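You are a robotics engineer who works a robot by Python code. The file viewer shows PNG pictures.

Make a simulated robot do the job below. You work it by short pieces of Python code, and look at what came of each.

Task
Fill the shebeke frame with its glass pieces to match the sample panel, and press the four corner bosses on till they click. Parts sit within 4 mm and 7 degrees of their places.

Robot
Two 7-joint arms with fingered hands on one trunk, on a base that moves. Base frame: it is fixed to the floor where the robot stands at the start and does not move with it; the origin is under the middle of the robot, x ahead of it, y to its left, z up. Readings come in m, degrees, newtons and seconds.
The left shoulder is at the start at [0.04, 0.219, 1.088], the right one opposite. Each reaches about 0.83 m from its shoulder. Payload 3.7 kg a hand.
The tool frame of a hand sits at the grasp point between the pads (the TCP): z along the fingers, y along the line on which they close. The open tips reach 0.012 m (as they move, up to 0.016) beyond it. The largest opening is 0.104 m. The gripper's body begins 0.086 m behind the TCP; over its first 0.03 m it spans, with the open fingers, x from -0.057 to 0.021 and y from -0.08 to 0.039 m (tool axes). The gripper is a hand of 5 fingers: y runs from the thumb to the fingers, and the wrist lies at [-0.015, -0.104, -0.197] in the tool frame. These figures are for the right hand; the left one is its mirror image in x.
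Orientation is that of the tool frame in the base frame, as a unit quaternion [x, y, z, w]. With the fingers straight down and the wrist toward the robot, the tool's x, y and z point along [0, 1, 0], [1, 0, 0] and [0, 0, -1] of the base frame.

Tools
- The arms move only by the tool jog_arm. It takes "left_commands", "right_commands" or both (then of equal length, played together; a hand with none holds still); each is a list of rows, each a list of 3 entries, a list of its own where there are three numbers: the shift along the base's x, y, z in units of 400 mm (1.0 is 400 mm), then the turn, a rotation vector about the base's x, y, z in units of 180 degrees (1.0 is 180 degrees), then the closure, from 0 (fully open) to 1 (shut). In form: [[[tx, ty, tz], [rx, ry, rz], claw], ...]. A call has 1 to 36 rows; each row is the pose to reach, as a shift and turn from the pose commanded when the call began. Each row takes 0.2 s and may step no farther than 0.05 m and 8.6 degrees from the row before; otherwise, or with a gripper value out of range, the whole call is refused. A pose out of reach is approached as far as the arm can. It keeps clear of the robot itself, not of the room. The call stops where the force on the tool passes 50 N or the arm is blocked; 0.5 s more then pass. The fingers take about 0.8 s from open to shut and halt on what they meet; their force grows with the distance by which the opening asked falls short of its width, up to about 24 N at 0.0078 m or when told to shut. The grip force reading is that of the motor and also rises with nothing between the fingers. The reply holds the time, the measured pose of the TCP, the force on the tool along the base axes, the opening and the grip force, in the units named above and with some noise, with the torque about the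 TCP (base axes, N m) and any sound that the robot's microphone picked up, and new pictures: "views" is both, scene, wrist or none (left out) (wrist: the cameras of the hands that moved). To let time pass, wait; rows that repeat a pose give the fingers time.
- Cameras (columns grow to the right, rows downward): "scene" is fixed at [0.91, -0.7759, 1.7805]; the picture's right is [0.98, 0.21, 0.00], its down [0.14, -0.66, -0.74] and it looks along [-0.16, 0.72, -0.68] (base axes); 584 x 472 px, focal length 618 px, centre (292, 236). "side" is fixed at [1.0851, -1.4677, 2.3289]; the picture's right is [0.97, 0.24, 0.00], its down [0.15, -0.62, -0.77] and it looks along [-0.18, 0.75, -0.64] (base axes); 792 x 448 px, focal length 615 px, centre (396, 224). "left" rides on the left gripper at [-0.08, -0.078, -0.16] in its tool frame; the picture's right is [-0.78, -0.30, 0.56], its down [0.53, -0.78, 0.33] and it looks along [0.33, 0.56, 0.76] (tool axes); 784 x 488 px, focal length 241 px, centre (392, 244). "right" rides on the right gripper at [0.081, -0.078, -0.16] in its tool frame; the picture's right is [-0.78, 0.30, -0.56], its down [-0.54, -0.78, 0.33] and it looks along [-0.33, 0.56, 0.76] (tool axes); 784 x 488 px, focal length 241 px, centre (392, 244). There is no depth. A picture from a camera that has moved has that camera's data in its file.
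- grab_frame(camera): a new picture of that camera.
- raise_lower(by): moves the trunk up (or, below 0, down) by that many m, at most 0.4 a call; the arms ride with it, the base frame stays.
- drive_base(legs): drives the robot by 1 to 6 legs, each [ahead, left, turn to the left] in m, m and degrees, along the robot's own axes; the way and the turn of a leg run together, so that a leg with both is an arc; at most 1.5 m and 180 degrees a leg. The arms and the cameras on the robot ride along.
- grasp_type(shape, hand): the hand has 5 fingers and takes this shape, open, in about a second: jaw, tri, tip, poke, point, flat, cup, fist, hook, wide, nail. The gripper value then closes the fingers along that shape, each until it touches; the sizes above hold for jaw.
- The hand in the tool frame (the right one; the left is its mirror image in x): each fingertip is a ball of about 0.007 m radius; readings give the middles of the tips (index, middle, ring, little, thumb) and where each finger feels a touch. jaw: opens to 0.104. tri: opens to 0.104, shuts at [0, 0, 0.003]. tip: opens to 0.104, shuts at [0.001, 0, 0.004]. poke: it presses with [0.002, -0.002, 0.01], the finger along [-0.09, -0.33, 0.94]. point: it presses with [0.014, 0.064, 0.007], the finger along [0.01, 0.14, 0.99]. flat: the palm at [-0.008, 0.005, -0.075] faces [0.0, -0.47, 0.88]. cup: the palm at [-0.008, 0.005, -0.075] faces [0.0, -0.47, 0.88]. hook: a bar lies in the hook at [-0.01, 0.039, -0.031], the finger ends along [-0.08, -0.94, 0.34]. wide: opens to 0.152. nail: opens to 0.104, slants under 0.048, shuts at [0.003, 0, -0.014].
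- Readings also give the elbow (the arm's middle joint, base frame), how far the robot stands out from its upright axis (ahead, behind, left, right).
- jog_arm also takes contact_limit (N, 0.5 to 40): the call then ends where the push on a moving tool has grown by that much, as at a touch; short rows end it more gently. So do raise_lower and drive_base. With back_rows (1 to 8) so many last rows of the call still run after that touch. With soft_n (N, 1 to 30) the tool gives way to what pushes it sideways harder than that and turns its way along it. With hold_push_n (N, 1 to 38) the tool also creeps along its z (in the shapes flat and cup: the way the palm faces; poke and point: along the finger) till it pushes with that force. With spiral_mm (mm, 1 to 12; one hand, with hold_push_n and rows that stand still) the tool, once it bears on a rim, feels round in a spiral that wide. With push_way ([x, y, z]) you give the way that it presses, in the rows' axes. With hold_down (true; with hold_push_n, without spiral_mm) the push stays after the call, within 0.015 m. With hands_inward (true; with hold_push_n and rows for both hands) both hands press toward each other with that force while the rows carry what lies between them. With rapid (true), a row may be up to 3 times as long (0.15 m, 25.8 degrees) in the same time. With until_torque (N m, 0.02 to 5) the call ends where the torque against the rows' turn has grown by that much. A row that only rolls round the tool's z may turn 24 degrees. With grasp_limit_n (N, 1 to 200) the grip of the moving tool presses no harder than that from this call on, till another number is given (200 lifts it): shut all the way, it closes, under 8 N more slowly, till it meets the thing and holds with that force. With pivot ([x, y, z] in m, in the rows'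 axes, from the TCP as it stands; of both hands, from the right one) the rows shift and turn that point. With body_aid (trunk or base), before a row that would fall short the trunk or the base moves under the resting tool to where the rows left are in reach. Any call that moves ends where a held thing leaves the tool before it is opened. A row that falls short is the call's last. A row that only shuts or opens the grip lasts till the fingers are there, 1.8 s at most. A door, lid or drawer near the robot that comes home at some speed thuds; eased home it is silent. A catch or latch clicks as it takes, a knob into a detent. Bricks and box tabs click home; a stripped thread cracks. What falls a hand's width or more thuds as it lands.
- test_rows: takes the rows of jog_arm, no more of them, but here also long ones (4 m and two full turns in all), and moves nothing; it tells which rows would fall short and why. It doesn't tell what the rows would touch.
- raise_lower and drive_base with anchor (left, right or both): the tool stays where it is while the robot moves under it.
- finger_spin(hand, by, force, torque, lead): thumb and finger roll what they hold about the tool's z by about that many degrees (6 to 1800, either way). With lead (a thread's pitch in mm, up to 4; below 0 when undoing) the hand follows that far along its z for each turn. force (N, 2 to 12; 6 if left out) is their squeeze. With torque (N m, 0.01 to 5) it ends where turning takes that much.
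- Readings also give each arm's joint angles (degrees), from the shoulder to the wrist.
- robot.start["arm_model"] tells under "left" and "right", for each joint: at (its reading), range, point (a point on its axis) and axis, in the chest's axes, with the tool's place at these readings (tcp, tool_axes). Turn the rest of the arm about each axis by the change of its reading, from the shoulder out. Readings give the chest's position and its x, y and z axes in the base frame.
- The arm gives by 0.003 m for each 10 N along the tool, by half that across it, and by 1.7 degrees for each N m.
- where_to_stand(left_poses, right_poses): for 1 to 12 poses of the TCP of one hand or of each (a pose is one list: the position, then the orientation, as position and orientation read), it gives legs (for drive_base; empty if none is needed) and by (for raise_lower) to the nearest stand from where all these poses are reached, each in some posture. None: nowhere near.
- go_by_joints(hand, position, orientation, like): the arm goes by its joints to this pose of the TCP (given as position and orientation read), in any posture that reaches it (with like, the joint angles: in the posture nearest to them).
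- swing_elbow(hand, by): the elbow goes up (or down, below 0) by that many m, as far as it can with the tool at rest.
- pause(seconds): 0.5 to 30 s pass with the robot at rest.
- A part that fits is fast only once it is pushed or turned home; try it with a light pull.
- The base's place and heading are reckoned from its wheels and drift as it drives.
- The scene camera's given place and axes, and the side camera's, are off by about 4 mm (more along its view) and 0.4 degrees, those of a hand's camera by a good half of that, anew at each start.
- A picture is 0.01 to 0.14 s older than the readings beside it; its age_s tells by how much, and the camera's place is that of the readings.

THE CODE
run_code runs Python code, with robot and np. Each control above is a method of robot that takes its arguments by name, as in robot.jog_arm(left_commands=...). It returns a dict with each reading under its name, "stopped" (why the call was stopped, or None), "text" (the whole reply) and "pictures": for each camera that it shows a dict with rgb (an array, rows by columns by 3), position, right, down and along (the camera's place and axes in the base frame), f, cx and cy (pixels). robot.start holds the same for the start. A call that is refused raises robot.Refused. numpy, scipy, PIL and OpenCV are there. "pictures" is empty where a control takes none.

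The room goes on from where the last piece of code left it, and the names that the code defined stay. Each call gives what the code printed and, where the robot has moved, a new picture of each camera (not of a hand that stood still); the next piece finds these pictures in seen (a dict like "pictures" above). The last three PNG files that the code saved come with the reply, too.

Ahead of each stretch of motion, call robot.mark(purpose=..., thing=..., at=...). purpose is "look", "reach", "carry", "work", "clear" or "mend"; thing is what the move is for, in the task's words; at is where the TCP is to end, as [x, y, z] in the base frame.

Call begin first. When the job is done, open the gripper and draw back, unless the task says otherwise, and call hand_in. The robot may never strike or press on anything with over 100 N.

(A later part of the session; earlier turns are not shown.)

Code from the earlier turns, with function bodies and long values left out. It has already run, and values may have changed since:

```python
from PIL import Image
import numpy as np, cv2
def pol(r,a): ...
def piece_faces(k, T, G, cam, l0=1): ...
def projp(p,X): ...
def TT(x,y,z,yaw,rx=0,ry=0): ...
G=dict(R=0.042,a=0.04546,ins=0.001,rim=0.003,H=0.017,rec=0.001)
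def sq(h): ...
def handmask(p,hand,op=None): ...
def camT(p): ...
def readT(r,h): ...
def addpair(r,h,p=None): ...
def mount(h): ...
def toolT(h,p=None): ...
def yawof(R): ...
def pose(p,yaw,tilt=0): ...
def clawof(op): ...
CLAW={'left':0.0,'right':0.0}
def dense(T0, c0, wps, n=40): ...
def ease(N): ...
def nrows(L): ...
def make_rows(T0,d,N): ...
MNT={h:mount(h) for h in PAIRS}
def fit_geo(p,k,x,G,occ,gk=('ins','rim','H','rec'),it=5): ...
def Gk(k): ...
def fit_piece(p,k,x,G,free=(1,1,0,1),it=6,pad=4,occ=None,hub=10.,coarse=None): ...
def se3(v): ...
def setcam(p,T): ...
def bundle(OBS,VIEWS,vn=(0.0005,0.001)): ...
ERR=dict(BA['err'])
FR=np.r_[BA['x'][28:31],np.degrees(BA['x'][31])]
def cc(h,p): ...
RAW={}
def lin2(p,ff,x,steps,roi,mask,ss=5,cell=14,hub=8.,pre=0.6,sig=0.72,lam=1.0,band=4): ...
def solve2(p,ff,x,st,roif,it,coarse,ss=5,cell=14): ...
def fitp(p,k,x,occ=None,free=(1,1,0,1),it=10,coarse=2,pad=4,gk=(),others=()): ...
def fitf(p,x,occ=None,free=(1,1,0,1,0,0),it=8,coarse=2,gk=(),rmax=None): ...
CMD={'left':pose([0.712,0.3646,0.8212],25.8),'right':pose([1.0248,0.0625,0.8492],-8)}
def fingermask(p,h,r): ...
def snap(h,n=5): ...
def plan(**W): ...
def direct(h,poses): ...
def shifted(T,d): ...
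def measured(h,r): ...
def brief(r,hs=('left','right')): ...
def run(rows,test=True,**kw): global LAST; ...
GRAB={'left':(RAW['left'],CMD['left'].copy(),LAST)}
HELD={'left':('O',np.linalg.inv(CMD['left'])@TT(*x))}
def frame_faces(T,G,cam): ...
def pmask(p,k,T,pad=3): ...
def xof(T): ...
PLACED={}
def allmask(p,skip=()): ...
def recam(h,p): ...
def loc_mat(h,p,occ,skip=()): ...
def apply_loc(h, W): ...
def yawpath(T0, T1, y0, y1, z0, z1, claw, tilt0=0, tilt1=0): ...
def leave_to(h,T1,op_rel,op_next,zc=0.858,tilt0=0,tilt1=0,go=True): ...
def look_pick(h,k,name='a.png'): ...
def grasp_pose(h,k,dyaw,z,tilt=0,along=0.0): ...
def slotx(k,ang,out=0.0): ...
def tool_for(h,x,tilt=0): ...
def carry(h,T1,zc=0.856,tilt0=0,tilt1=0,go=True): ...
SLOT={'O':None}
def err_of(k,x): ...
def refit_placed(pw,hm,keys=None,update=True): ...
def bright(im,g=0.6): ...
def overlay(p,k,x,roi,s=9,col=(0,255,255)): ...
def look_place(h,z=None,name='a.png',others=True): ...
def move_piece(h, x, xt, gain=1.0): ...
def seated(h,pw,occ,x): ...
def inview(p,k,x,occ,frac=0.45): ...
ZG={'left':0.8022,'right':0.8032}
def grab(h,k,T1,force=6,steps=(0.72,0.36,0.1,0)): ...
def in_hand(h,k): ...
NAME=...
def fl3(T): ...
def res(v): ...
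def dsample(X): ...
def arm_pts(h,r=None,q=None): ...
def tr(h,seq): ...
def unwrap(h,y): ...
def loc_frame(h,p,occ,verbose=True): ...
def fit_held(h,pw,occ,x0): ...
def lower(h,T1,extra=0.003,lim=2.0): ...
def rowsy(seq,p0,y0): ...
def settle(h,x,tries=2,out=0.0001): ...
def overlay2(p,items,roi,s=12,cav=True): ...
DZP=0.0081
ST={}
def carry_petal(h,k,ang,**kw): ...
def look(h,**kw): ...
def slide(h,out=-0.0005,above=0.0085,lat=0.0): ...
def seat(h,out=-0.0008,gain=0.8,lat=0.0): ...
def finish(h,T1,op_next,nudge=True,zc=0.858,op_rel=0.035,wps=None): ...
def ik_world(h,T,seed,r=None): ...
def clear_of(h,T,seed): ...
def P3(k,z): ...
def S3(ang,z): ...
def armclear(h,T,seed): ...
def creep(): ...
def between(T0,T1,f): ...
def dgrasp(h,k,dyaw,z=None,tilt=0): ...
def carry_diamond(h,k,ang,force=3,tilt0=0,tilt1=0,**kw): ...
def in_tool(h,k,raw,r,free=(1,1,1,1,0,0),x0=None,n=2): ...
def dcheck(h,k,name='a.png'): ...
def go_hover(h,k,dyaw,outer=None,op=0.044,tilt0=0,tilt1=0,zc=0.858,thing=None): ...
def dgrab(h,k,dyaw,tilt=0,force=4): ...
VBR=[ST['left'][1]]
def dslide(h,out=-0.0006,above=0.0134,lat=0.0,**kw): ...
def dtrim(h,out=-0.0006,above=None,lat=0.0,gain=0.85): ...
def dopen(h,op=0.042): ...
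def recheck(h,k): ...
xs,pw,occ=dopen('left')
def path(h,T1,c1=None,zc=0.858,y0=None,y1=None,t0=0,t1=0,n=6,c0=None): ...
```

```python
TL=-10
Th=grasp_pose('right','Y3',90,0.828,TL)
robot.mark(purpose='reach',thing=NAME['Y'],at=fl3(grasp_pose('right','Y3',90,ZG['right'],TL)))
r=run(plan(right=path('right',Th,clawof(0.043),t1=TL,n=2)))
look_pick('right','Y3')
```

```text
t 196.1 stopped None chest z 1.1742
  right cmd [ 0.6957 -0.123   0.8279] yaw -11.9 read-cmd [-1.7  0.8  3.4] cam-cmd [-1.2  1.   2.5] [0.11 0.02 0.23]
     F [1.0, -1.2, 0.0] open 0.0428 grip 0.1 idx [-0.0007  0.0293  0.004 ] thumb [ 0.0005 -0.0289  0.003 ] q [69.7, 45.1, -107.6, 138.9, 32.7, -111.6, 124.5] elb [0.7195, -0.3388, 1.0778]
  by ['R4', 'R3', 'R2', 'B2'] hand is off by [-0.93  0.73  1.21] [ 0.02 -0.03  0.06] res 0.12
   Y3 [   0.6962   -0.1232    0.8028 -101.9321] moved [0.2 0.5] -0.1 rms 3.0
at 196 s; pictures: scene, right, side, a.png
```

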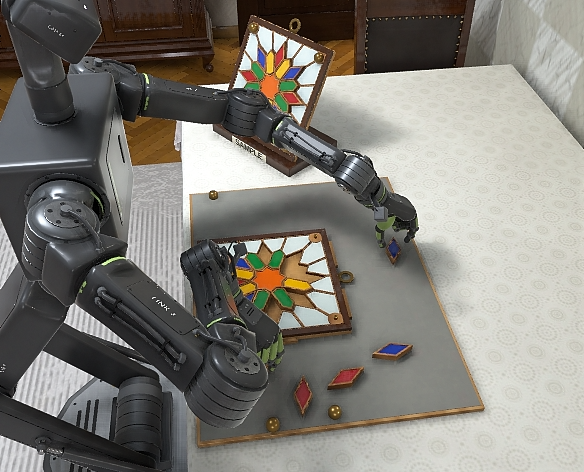

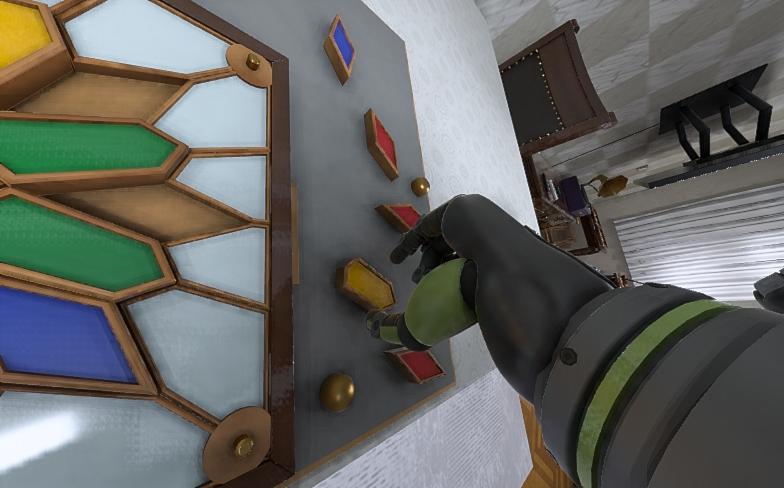

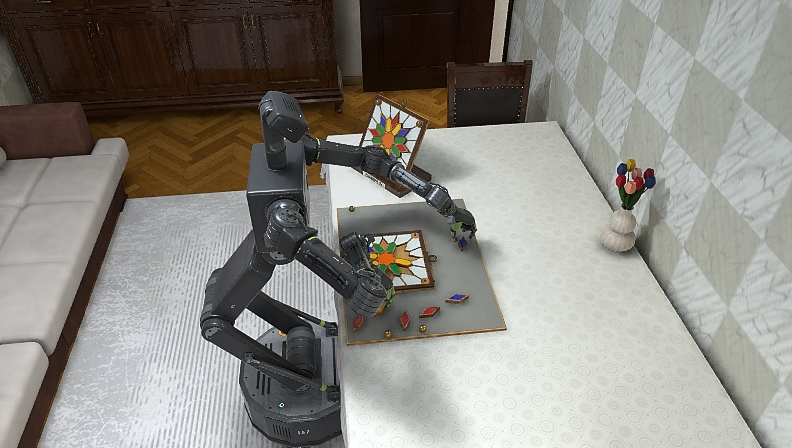

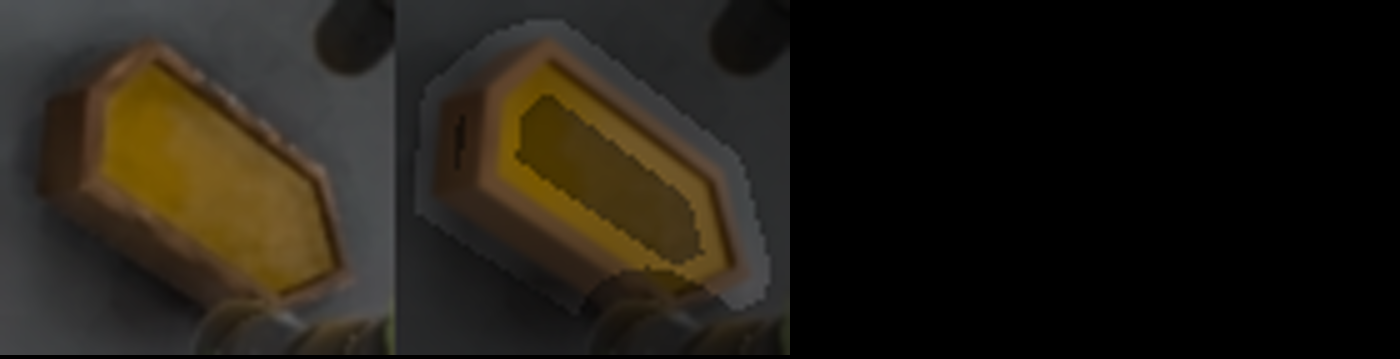

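```python
VBR.append(setcam(RAW['right'],CMD['right']@MNT['right']@ERR['right']))
T1=grasp_pose('right','Y3',90,ZG['right'],TL,along=0.0015)
ok=grab('right','Y3',T1)
if ok:
    VBR.append(setcam(RAW['right'],CMD['right']@MNT['right']@ERR['right']))
    H2=recheck('right','Y3')
    SLOT['Y3']=22.5;xh=slotx('Y3',22.5,0.006);xh[2]+=0.011
    Th=TT(*xh)@np.linalg.inv(HELD['right'][1]);print(np.round(Th,3),yawof(Th[:3,:3]));print(np.round(tool_for('right',xh),3))
    rows=plan(right=path('right',Th,t0=TL,t1=TL));print(len(rows['right_commands']),robot.test_rows(**rows)['text'][:400])
```

```text
t 199.1 stopped None chest z 1.1743
  right cmd [ 0.6956 -0.124   0.8031] yaw -11.9 read-cmd [ 0.1 -0.5  0.2] cam-cmd [ 0.  -0.9  1.7] [ 0.08  0.25 -0.14]
     F [0.7, -0.5, 0.3] open 0.027 grip 6.6 idx [0.0002 0.0194 0.0043] thumb [-0.0002 -0.0224  0.0028] q [66.6, 45.0, -109.6, 135.5, 28.5, -108.7, 124.8] elb [0.7136, -0.3421, 1.0644]
  > right_touch: [[0.0003, 0.0142, 0.0043], -, -, -, [-0.0004, -0.0163, 0.0035]]
  by ['R4', 'R3', 'R2', 'B2'] hand is off by [ 0.81 -0.73 -1.31] [ 0.03 -0.07 -0.2 ] res 0.23
  held Y3 shift on closing [-0.72  0.03] -0.29 in tool [ 1.12 -1.17 -1.2 ] rms 3.1
  frame seen off by [ 0.34 -0.14 -1.38] [-0.01 -0.27 -0.2 ] rms 6.6
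[ 0.6961 -0.1246  0.8023] [0.6957, -0.1245, 0.8033]
by frame [ 0.89 -0.94 -0.66] 3.156200269306917
[[-0.718 -0.685  0.125  0.71 ]
 [-0.674  0.729  0.119  0.147]
 [-0.173  0.001 -0.985  0.823]
 [ 0.     0.     0.     1.   ]] 133.22448860982513
[[-0.729 -0.685  0.     0.71 ]
 [-0.685  0.729  0.     0.147]
 [ 0.     0.    -1.     0.823]
 [ 0.     0.     0.     1.   ]]
23 every row is in reach
right fingertips at the last pose, as now bent (base frame): [[0.696, 0.162, 0.821], [0.71, 0.144, 0.878], [0.724, 0.152, 0.888], [0.732, 0.158, 0.897], [0.724, 0.132, 0.822]]
at 199 s; pictures: scene, right, side, a.png
```

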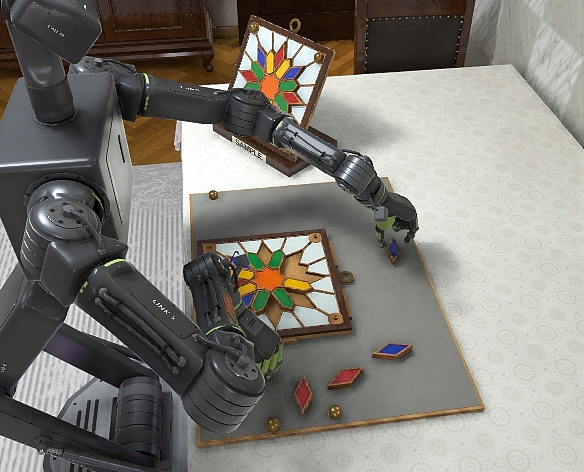

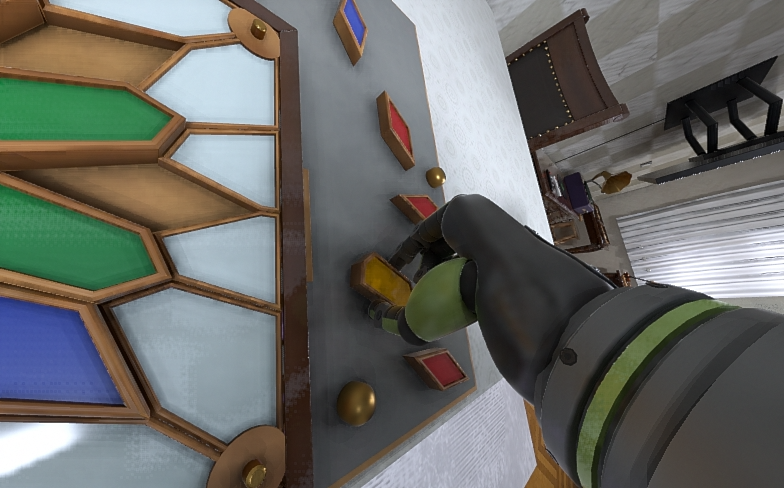

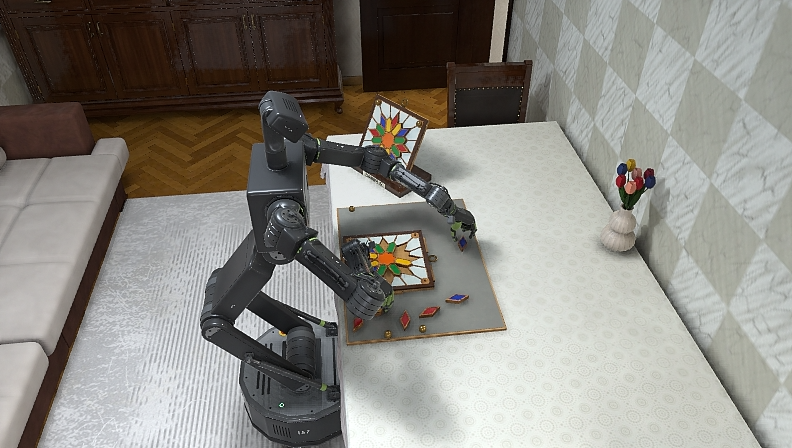

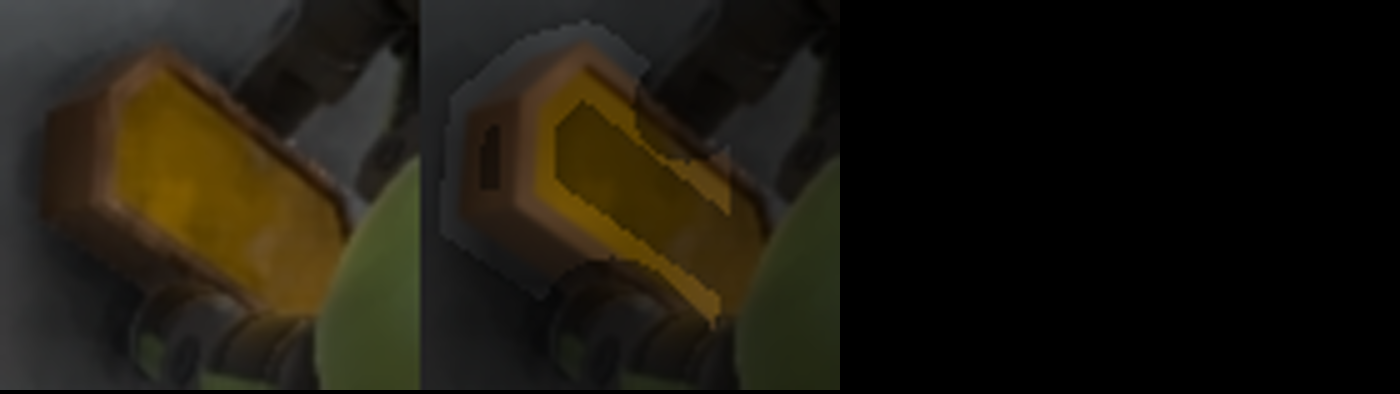

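```python
H_=HELD['right'][1].copy();H_[:3,3]=(H_[:3,3]+H2[:3,3])/2;HELD['right']=('Y3',H_)
xh[2]+=0.001;Th=TT(*xh)@np.linalg.inv(H_)
robot.mark(purpose='carry',thing=NAME['Y'],at=fl3(TT(*slotx('Y3',22.5))@np.linalg.inv(H_)))
r=run(plan(right=path('right',Th,t0=TL,t1=TL)))
if r is not None and not r['stopped']:
    x=look('right');print(x,np.round(move_piece('right',x,slotx('Y3',22.5)),3))
```

```text
t 204.4 stopped None chest z 1.1747
  right cmd [0.7096 0.147  0.824 ] yaw 133.2 read-cmd [-0.8  2.5  2.2] cam-cmd [-1.  -0.7  1.1] [-0.15  0.27  0.05]
     F [0.3, -0.5, -0.5] open 0.0269 grip 5.7 idx [0.0002 0.0194 0.0043] thumb [-0.0009 -0.0209  0.0027] q [87.0, 21.0, -114.7, 91.9, 117.3, -33.6, -65.7] elb [0.7542, -0.207, 1.1459]
  > right_touch: [[-0.0003, 0.0142, 0.0042], -, -, -, [0.0008, -0.0155, 0.0028]]
  frame seen off by [ 0.95 -1.2  -0.23] [-0.09 -0.09 -0.23] rms 6.5
  held Y3 out/left/turn [7.15 2.11 0.09] above seat 12.0 lowest over white 3.5 | vs grasp [0.34 1.06] [ 0.   -4.49] rms 6.8
   laid O out/left/turn [-0.03  0.38  0.53] was [ 0.63 -0.32  0.79] rms 7.0
   laid G3 out/left/turn [ 0.31  0.2  -0.83] was [ 0.28  0.25 -0.9 ] rms 6.8
   laid G4 out/left/turn [ 0.37 -0.02 -0.01] was [ 1.69 -0.21 -0.22] rms 6.1
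   laid G2 out/left/turn [ 0.97 -0.19  0.72] was [ 0.07 -0.21  0.64] rms 8.3
   laid Y4 out/left/turn [-0.4   0.94 -0.18] was [ 0.31 -0.29 -0.16] rms 7.6
   laid Y1 out/left/turn [ 0.73 -0.33 -0.52] was [ 0.01  0.37 -0.98] rms 6.6
   laid Y2 out/left/turn [-0.11  0.61 -1.62] was [ 0.19  0.71 -1.77] rms 6.1
   laid G1 out/left/turn [ 0.67  0.53 -0.75] was [-0.05 -0.22 -0.53] rms 8.2
   laid B4 out/left/turn [-0.16 -0.06 -0.52] was [-0.85  0.1  -0.26] rms 8.6
   laid B3 out/left/turn [-0.39  0.4  -0.03] was [-0.68 -0.57  0.01] rms 7.9
   laid R1 out/left/turn [-0.73  0.37  0.41] was [-1.1   0.82  0.3 ] rms 5.7
[ 0.70891437  0.1477817   0.82472258 43.22440654] [[-0.718 -0.685  0.125  0.705]
 [-0.674  0.729  0.119  0.142]
 [-0.173  0.001 -0.985  0.812]
 [ 0.     0.     0.     1.   ]]
at 204 s; pictures: scene, right, side, a.png
```

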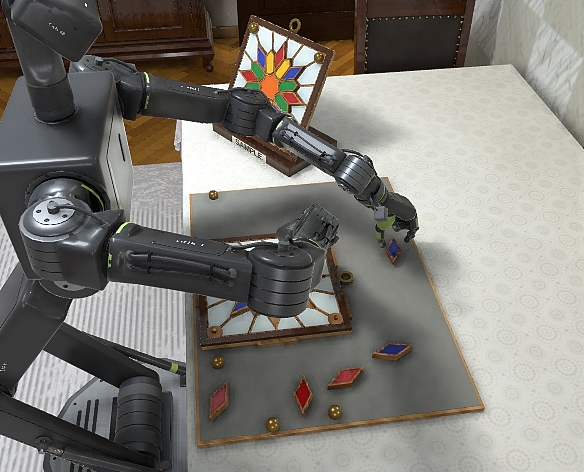

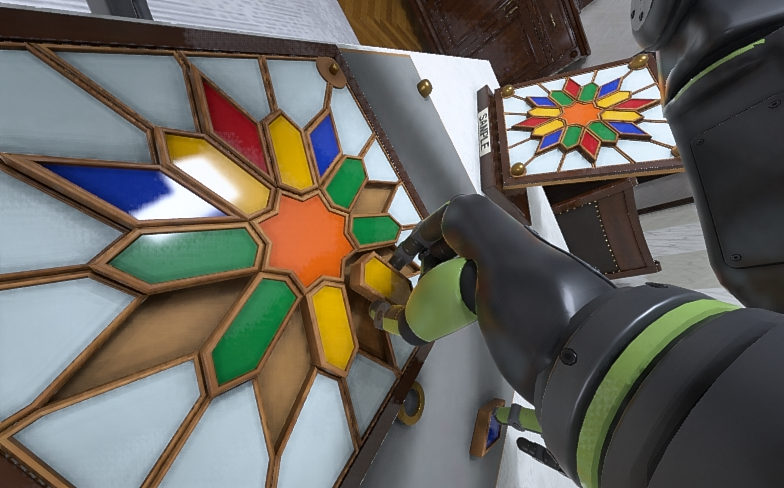

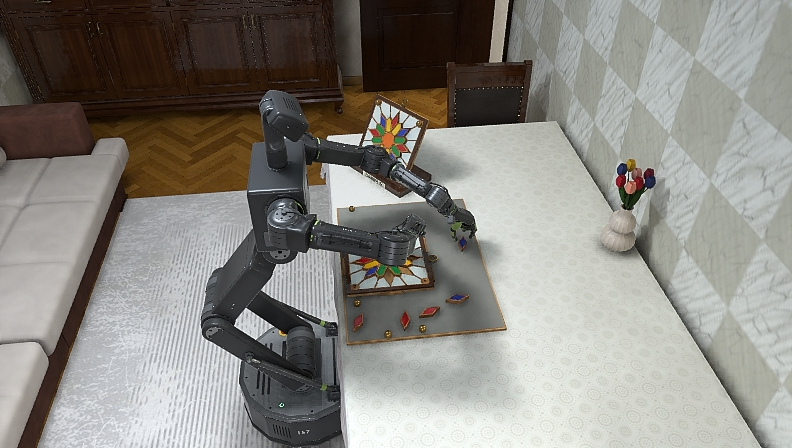

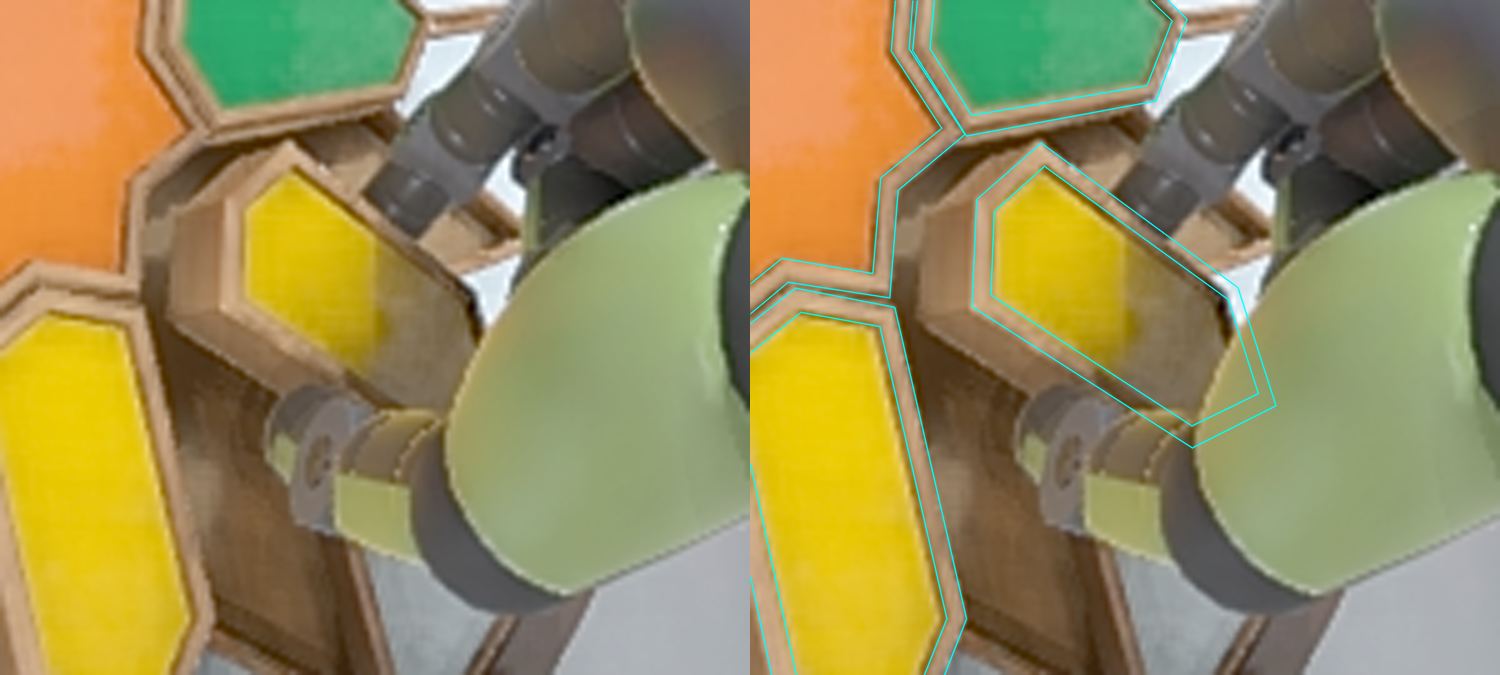

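```python
pw=ST['right'][1];occ=ST['right'][2];Tt=camT(pw)@np.linalg.inv(MNT['right']@ERR['right']);Tp=Tt@HELD['right'][1]
roi=np.array([335,235,435,335])
A1_=overlay2(pw,[('Y3',Tp)],roi,s=7,cav=False)
pg=setcam(GRAB['right'][0],Tt@MNT['right']@ERR['right']);A2_=overlay2(pg,[('Y3',Tp)],roi,s=7,cav=False)
Image.fromarray(np.vstack([A1_,A2_])).save('a.png')
hsv=cv2.cvtColor(pw['rgb'],cv2.COLOR_RGB2HSV);o2=occ.copy()
m=np.zeros(o2.shape,np.uint8);F_,top,bot=piece_faces('Y3',Tp,G,pw['position']);cv2.fillPoly(m,[np.round(projp(pw,F_[0][1][0])).astype(np.int32)],1);m[:,:382]=0;o2|=cv2.dilate(m,np.ones((3,3)))>0
for free in [(1,1,0,1,0,0),(1,1,0,1,0,1)]:
    x,rms,pic,A=fitp(pw,'Y3',xof(Tp),o2,free=free,coarse=0,pad=0,it=12);print(err_of('Y3',x[:4]),(x[2]-FR[2]-DZP)*1000,x[4:],rms)
print(err_of('Y3',xof(Tp)[:4]),xof(Tp))
```

```text
[5.89 1.67 1.71] 12.022579597501634 [0.17292962 0.17522793] 5.737659757882431
[6.59 2.26 1.64] 12.022579597501634 [ 0.17292962 -2.9035307 ] 5.686389110247337
[6.18 1.57 0.09] [ 0.70857639  0.14672196  0.82472258 43.22440654  0.17292962  0.17522793]
at 204 s; pictures: a.png
```

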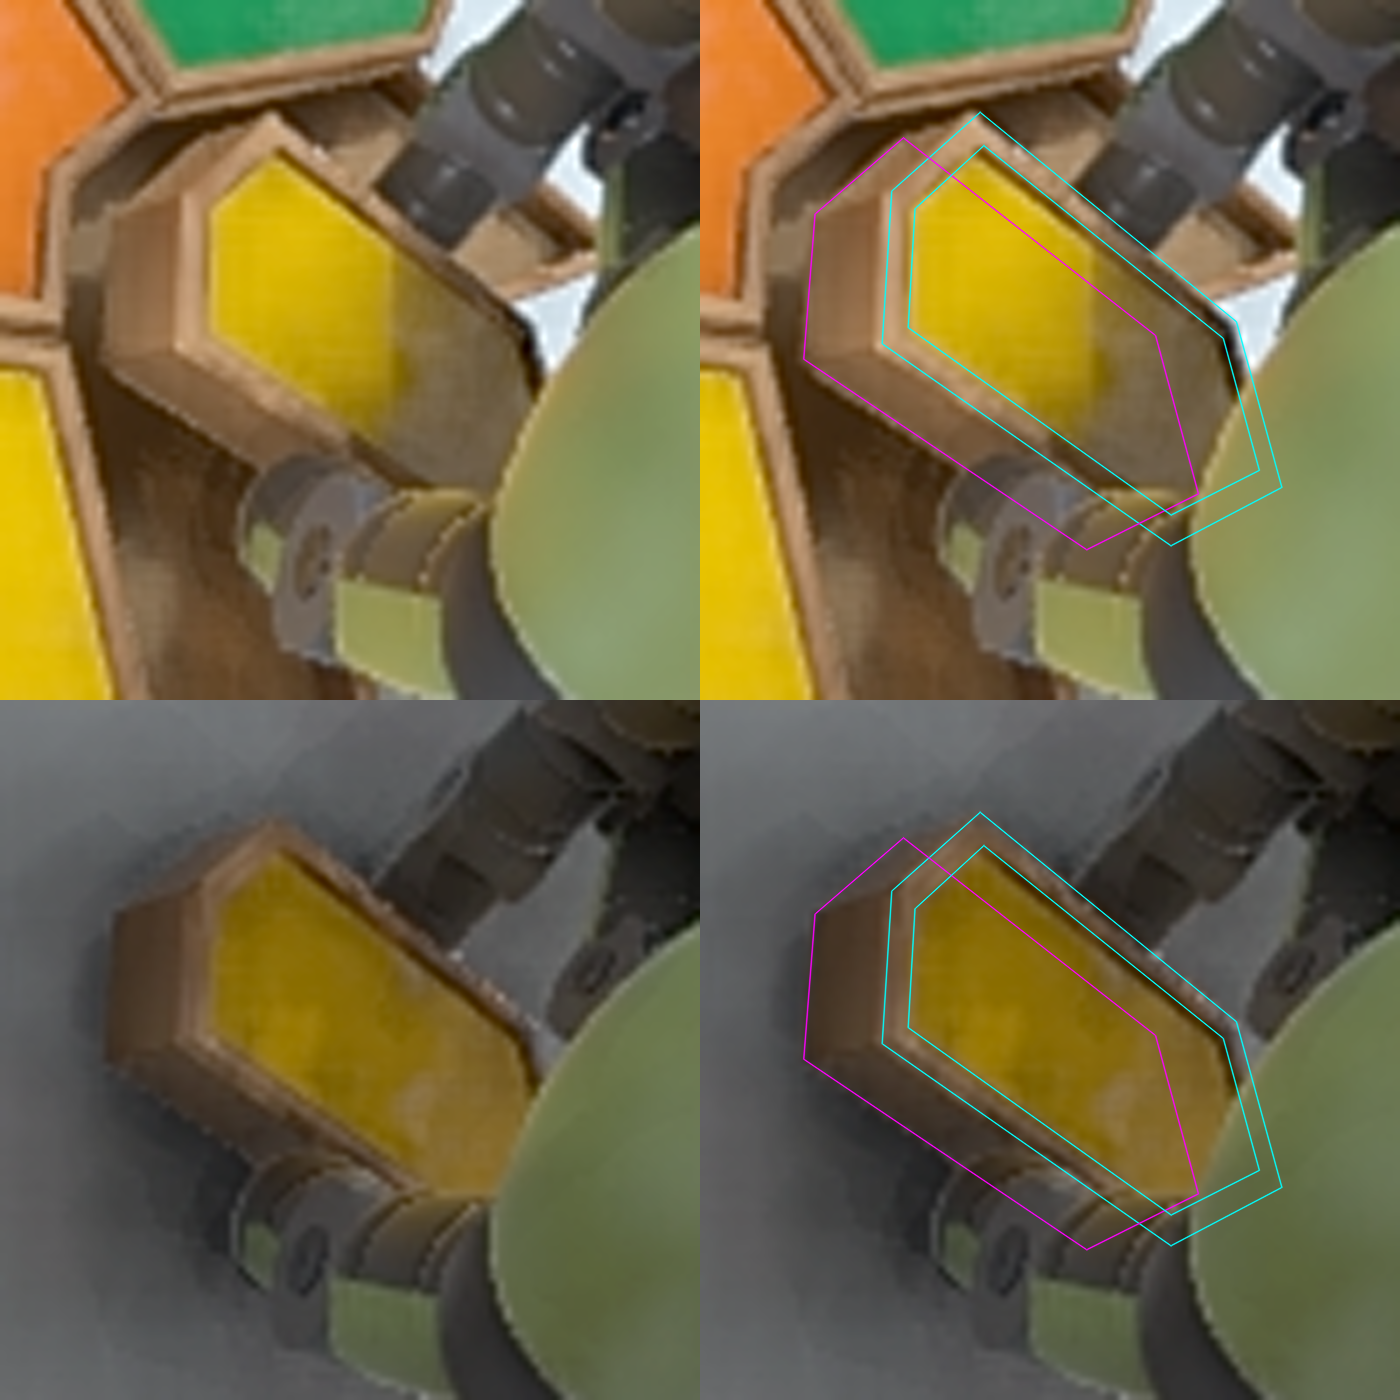

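```python
def look2(h,mask=None,s=7,blend=0.5,refit=True):
    k=HELD[h][0];p,occ=snap(h,8);W,_=loc_frame(h,p,occ);pw=setcam(p,W@camT(p));apply_loc(h,W)
    Tt=camT(pw)@np.linalg.inv(MNT[h]@ERR[h]);Tp=Tt@HELD[h][1];x0=xof(Tp);o2=occ.copy()
    if mask is not None:
        m=np.zeros(o2.shape,np.uint8);F_,top,bot=piece_faces(k,Tp,G,pw['position']);cv2.fillPoly(m,[np.round(projp(pw,F_[0][1][0])).astype(np.int32)],1);m[:,:mask]=0;o2|=cv2.dilate(m,np.ones((3,3)))>0
    x,rms,pic,A=fitp(pw,k,x0,o2,free=(1,1,0,1,0,0),coarse=0,pad=0,it=12)
    xb=(x*blend+x0*(1-blend))[:4];xb[2]=x0[2]
    print('  rigid',err_of(k,x0[:4]),'fit',err_of(k,x[:4]),'rms %.1f'%rms,'above %.1f'%((x0[2]-FR[2]-DZP)*1000))
    u=projp(pw,x0[:3])[0].astype(int);roi=np.array([u[0]-52,u[1]-50,u[0]+48,u[1]+50])
    Image.fromarray(overlay2(pw,[(k,TT(*x))],roi,s=s,cav=False)).save('a.png')
    ST[h]=(xb,pw,occ);return xb
x=xof(Tp)[:4];x[3]+=0.8
def at(o,a):
    t=slotx('Y3',22.5,o);t[2]+=a;t[:2]+=pol(0.0003,t[3]+90);return move_piece('right',x,t)
r=run(direct('right',[(at(0.0028,0.0112),1),(at(-0.0003,0.0105),1),(at(-0.0003,0.0095),1),(at(-0.0003,0.0085),1)]))
x=look2('right',mask=382)
```

```text
t 205.7 stopped None chest z 1.1766
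  right cmd [0.7049 0.1429 0.8205] yaw 132.4 read-cmd [ 0.5 -0.   1. ] cam-cmd [-0.7 -0.1  1.4] [-0.14  0.28  0.05]
     F [-0.4, 1.1, 0.2] open 0.0267 grip 6.4 idx [0.0002 0.0194 0.0043] thumb [ 0.0009 -0.0213  0.003 ] q [87.7, 21.4, -116.7, 93.4, 117.1, -31.4, -64.5] elb [0.7572, -0.2089, 1.1492]
  > right_touch: [[-0.0001, 0.0144, 0.0042], -, -, -, [0.0014, -0.0162, 0.0027]]
  frame seen off by [-0.15 -0.06 -0.56] [-0.06  0.06 -0.39] rms 6.6
  rigid [-0.04  0.29 -0.74] fit [-0.71  0.36 -1.01] rms 7.1 above 8.6
at 206 s; pictures: scene, right, side, a.png
```

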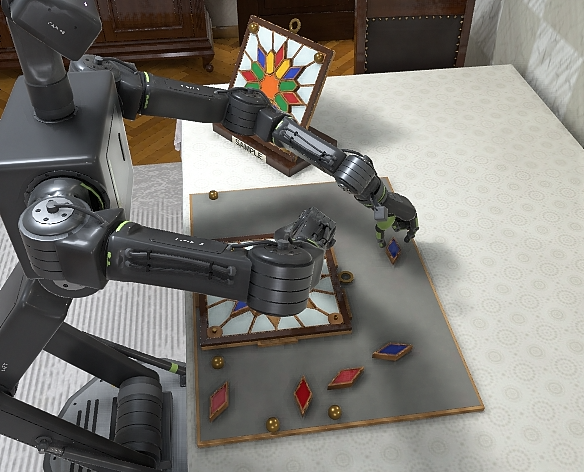

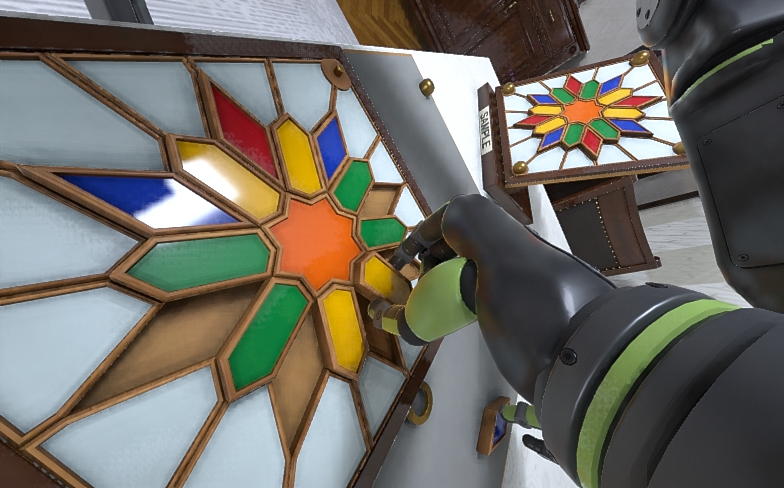

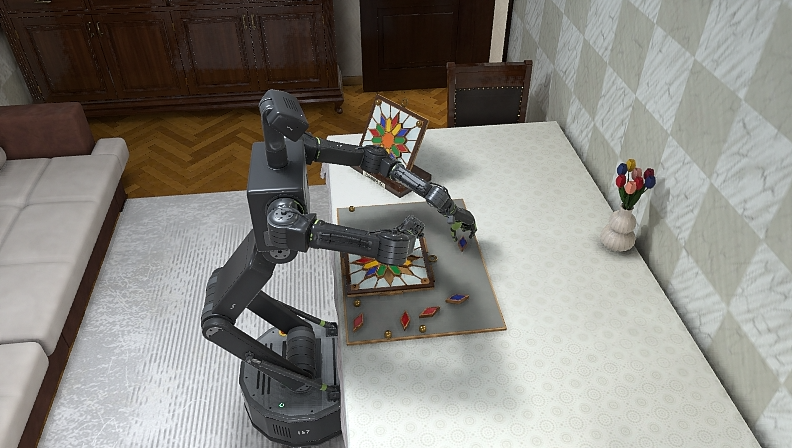

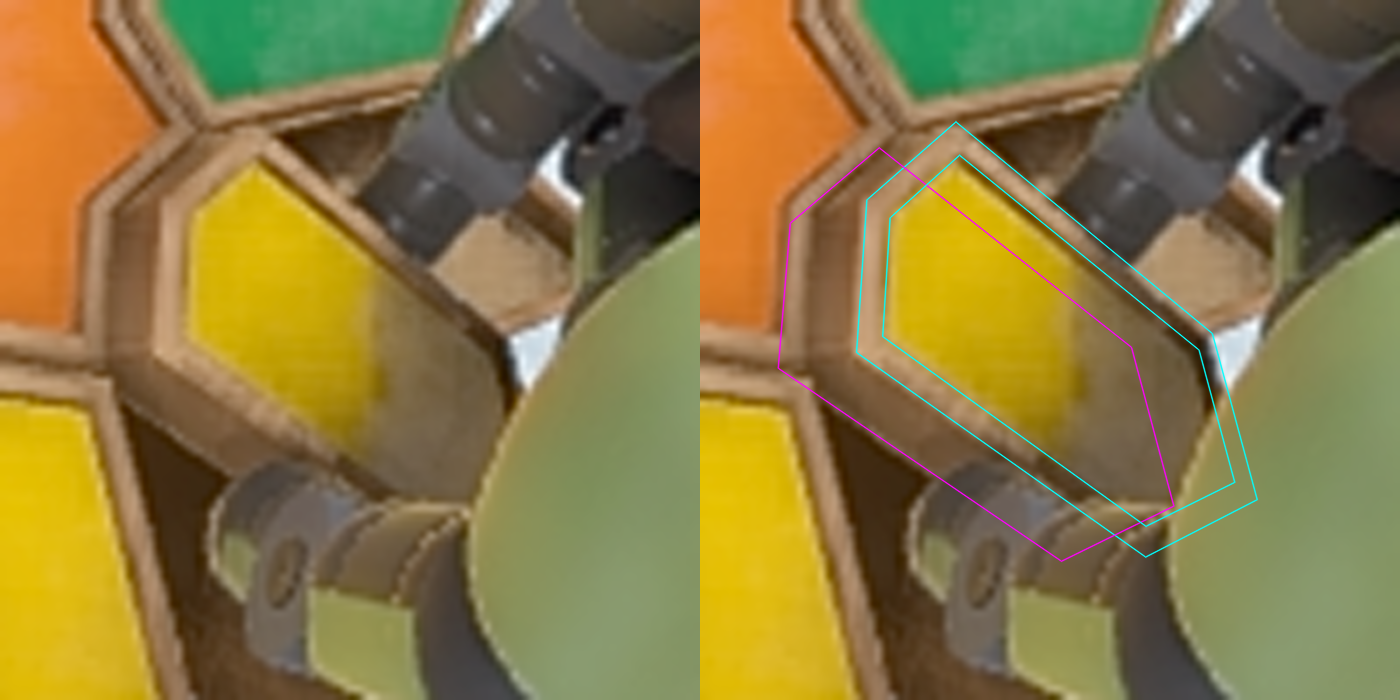

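```python
t=slotx('Y3',22.5,-0.0007);t[:2]+=pol(0.0002,t[3]+90);t[3]-=0.3
r=lower('right',move_piece('right',ST['right'][0],t,gain=0.8),lim=2.3)
x=look2('right',mask=382)
```

```text
t 207.8 stopped stopped in row 8 (right hand): the force on the tool changed by as much as was asked; the commanded pose now lies on the row's line, as far along as the tool got chest z 1.1766
  right cmd [0.7052 0.1418 0.8134] yaw 132.9 read-cmd [ 0.4 -0.3 -0.2] cam-cmd [-0.4  0.3  0.2] [-0.01  0.04 -0.01]
     F [-0.5, 0.3, 1.2] open 0.0276 grip 5.5 idx [0.0002 0.0194 0.0043] thumb [ 0.0004 -0.0222  0.0026] q [86.2, 21.3, -116.3, 92.4, 116.8, -31.6, -65.8] elb [0.7554, -0.2071, 1.1428]
  > right_touch: [[0.0007, 0.0141, 0.0041], -, -, -, [0.0007, -0.0157, 0.0018]]
  > stopped in row 8 (right hand): the force on the tool changed by as much as was asked; the commanded pose now lies on the row's line, as far along as the tool got
  frame seen off by [0.53 0.25 1.25] [-0.02 -0.07 -0.38] rms 6.6
  rigid [-0.82  0.36 -0.26] fit [-0.91 -0.44 -3.16] rms 12.4 above -0.2
at 208 s; pictures: scene, right, side, a.png
```

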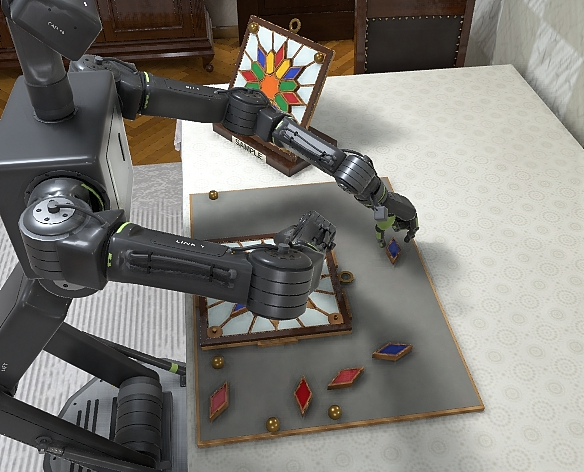

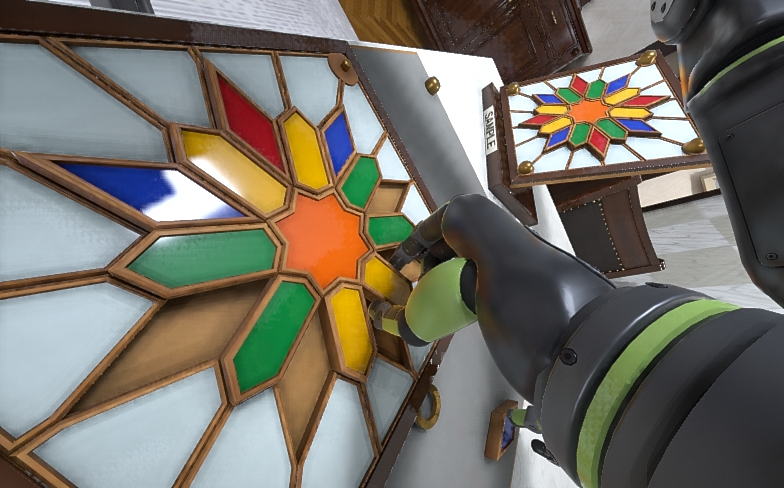

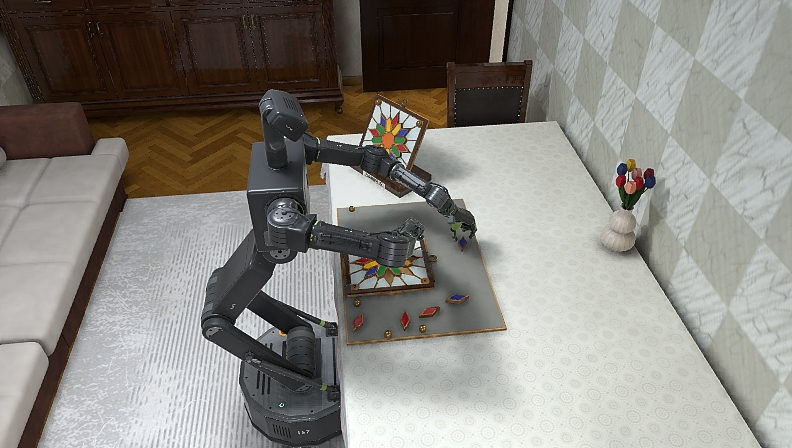

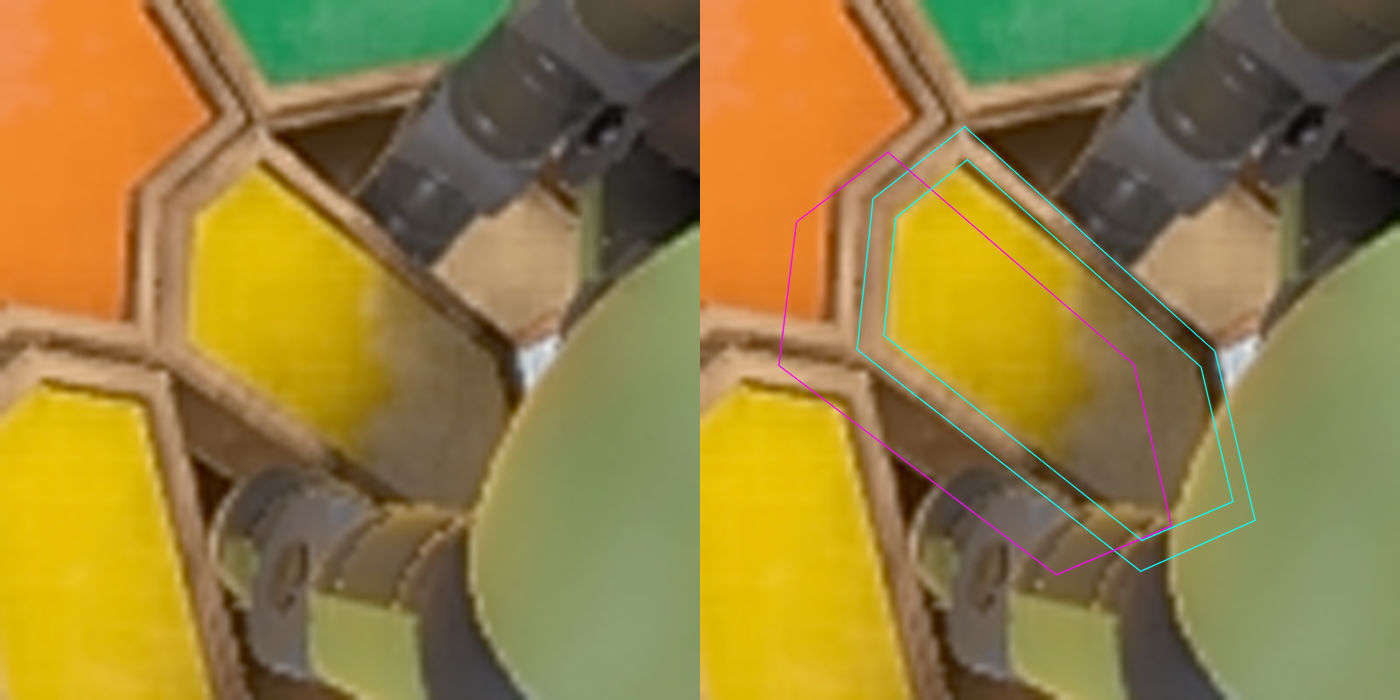

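```python
pw=ST['right'][1];Tt=camT(pw)@np.linalg.inv(MNT['right']@ERR['right']);xs=xof(Tt@HELD['right'][1])[:4];xs[2]=FR[2]+DZP
Th=dgrasp('right','B2',67.5,0.828)
c=clawof(0.035);old=CLAW['right'];CLAW['right']=c
rows=plan(right=path('right',Th,clawof(0.044),t0=TL,t1=0,n=3));CLAW['right']=old
rows['right_commands'].insert(0,[[0,0,0],[0,0,0],c])
print(np.round(np.array([r_[0] for r_ in rows['right_commands']])[:6]*400,1))
robot.mark(purpose='clear',thing=NAME['Y'],at=fl3(Th))
r=run(rows)
if r is not None:
    PLACED['Y3']=xs;HELD.pop('right');look_pick('right','B2')
```

```text
[[  0.    0.    0. ]
 [  0.    0.   17.9]
 [  9.   -6.3  44. ]
 [ 40.5 -28.5  46.2]
 [ 73.  -51.3  46.2]
 [105.5 -74.1  46.2]]
t 211.5 stopped None chest z 1.1746
  right cmd [ 0.939  -0.0222  0.828 ] yaw 94.4 read-cmd [ 0.2 -1.7  1.7] cam-cmd [ 1.3 -1.1  0.8] [ 0.21  0.16 -0.16]
     F [0.1, -1.1, 0.5] open 0.0438 grip 0.1 idx [-0.0003  0.0293  0.0042] thumb [ 0.0001 -0.0292  0.0024] q [83.0, 37.4, -107.9, 60.1, 134.8, -49.8, -72.5] elb [0.7448, -0.2956, 1.1304]
  by ['R2', 'B1'] hand is off by [ 0.87 -0.91  1.59] [0.05 0.   0.26] res 0.11
   B2 [ 9.3890e-01 -2.0200e-02  8.0280e-01  2.7116e+01] moved [0.2 1.5] 0.2 rms 5.9
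at 212 s; pictures: scene, right, side, a.png
```

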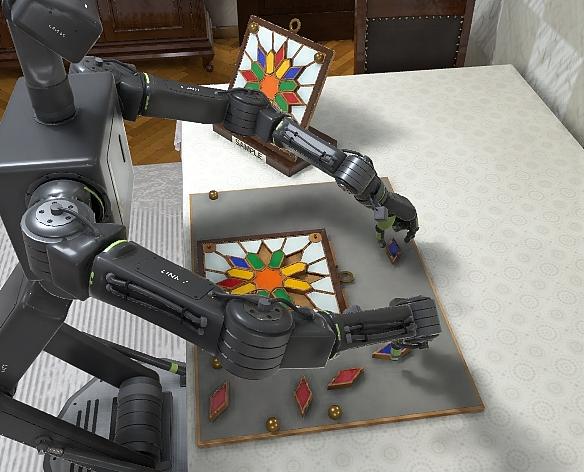

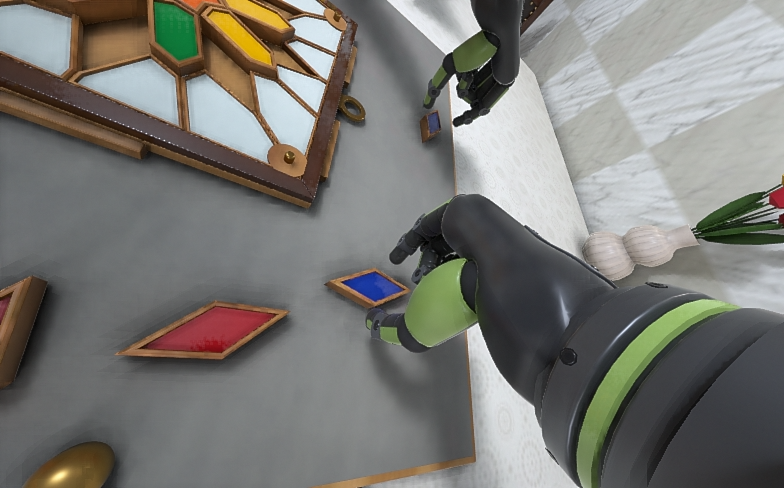

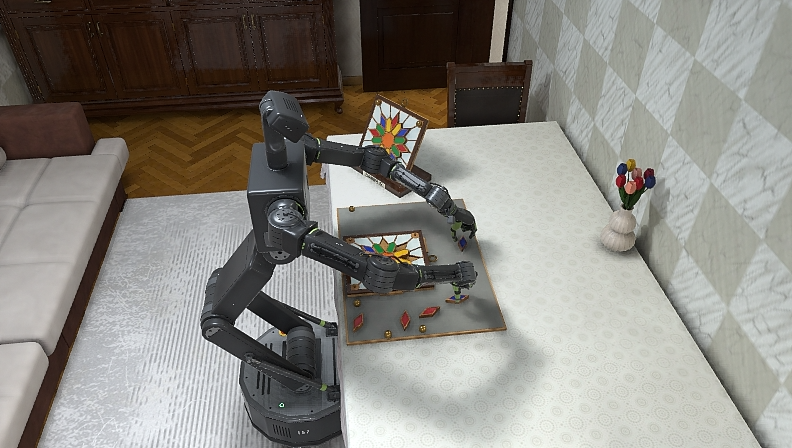

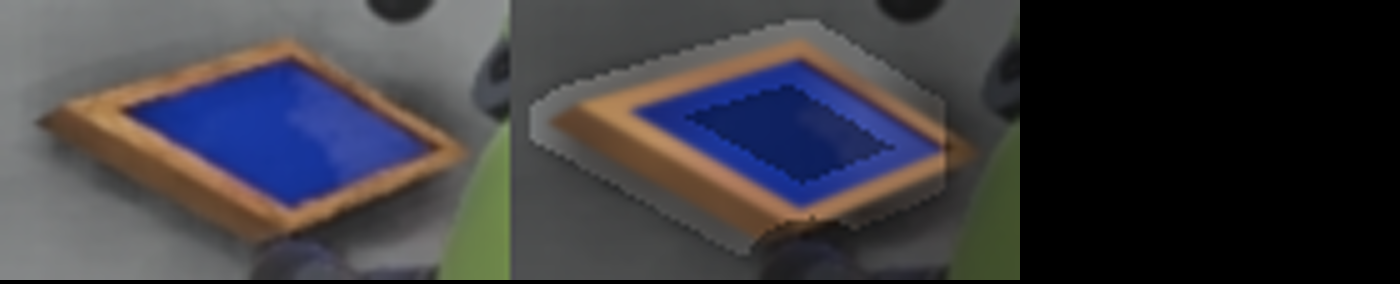

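```python
VBR.append(setcam(RAW['right'],CMD['right']@MNT['right']@ERR['right']))
look_pick('left','B1',name='b.png')
def grab2(jobs,force=4):
    rows={}
    for h,(k,dyaw) in jobs.items():
        T1=dgrasp(h,k,dyaw);T1=shifted(T1,T1[:3,1]*[0.0007,0.0007,0]);dz=CMD[h][2,3]-T1[2,3];c=CLAW[h]
        rows.update(direct(h,[(shifted(T1,[0,0,dz*f]),c) for f in (0.72,0.36,0.1,0)]+[(T1,1.0)]))
    robot.mark(purpose='reach',thing=NAME[k[0]],at=fl3(T1))
    r=run(rows,grasp_limit_n=force,contact_limit=5)
    if r is None or r['stopped']: return False
    for h,(k,dyaw) in jobs.items(): in_hand(h,k)
    return True
ok=grab2({'right':('B2',67.5),'left':('B1',-67.5)})
if ok: H2=recheck('right','B2')
```

```text
by [] hand is off by [0. 0. 0.] [0. 0. 0.] res None
   B1 [ 0.9097  0.2641  0.8028 95.611 ] moved [ 0. -0.] 0.1 rms 4.3
t 214.5 stopped None chest z 1.1746
  right cmd [ 0.9392 -0.02    0.8057] yaw 94.6 read-cmd [-0.9 -0.9 -0.2] cam-cmd [-1.   0.1  0.8] [ 0.2   0.24 -0.35]
     F [0.2, -0.6, 0.4] open 0.0314 grip 4.5 idx [0.0005 0.02   0.0029] thumb [-0.0005 -0.0232  0.003 ] q [79.7, 35.9, -106.7, 57.6, 134.6, -48.8, -74.3] elb [0.7419, -0.29, 1.1117]
  left cmd [0.91   0.2651 0.8047] yaw 28.1 read-cmd [-0.5 -0.8  1.8] cam-cmd [-0.5 -0.1 -0.2] [ 0.33 -0.22  0.21]
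     F [0.2, -0.6, -0.4] open 0.029 grip 3.4 idx [-0.0001  0.0202  0.0042] thumb [ 0.0002 -0.0233  0.0031] q [66.7, 13.3, -81.2, 60.9, 34.1, -63.0, 66.5] elb [0.5396, 0.3418, 1.0467]
  > left_touch: [[-0.0002, 0.0146, 0.004], -, -, -, [-0.0002, -0.0174, 0.0025]]
  > right_touch: [[0.0009, 0.0147, 0.0027], -, -, -, [-0.0001, -0.0164, 0.0032]]
  by ['R2', 'B1'] hand is off by [-0.68 -0.04  0.47] [0.02 0.   0.02] res 0.03
  held B2 shift on closing [ 0.39 -0.54] -0.36 in tool [-0.72 -0.79  3.34] rms 6.3
  by [] hand is off by [0. 0. 0.] [0. 0. 0.] res None
  held B1 shift on closing [0.28 0.26] -0.31 in tool [-0.7  -0.34  1.88] rms 4.1
  frame seen off by [-1.89 -0.85  0.11] [ 0.51 -0.21  0.13] rms 7.0
[ 0.9393 -0.0216  0.8058] [0.9383, -0.0209, 0.8055]
by frame [-0.65 -0.89  2.95] 6.224371904247291
at 214 s; pictures: scene, right, left, side, b.png, a.png
```

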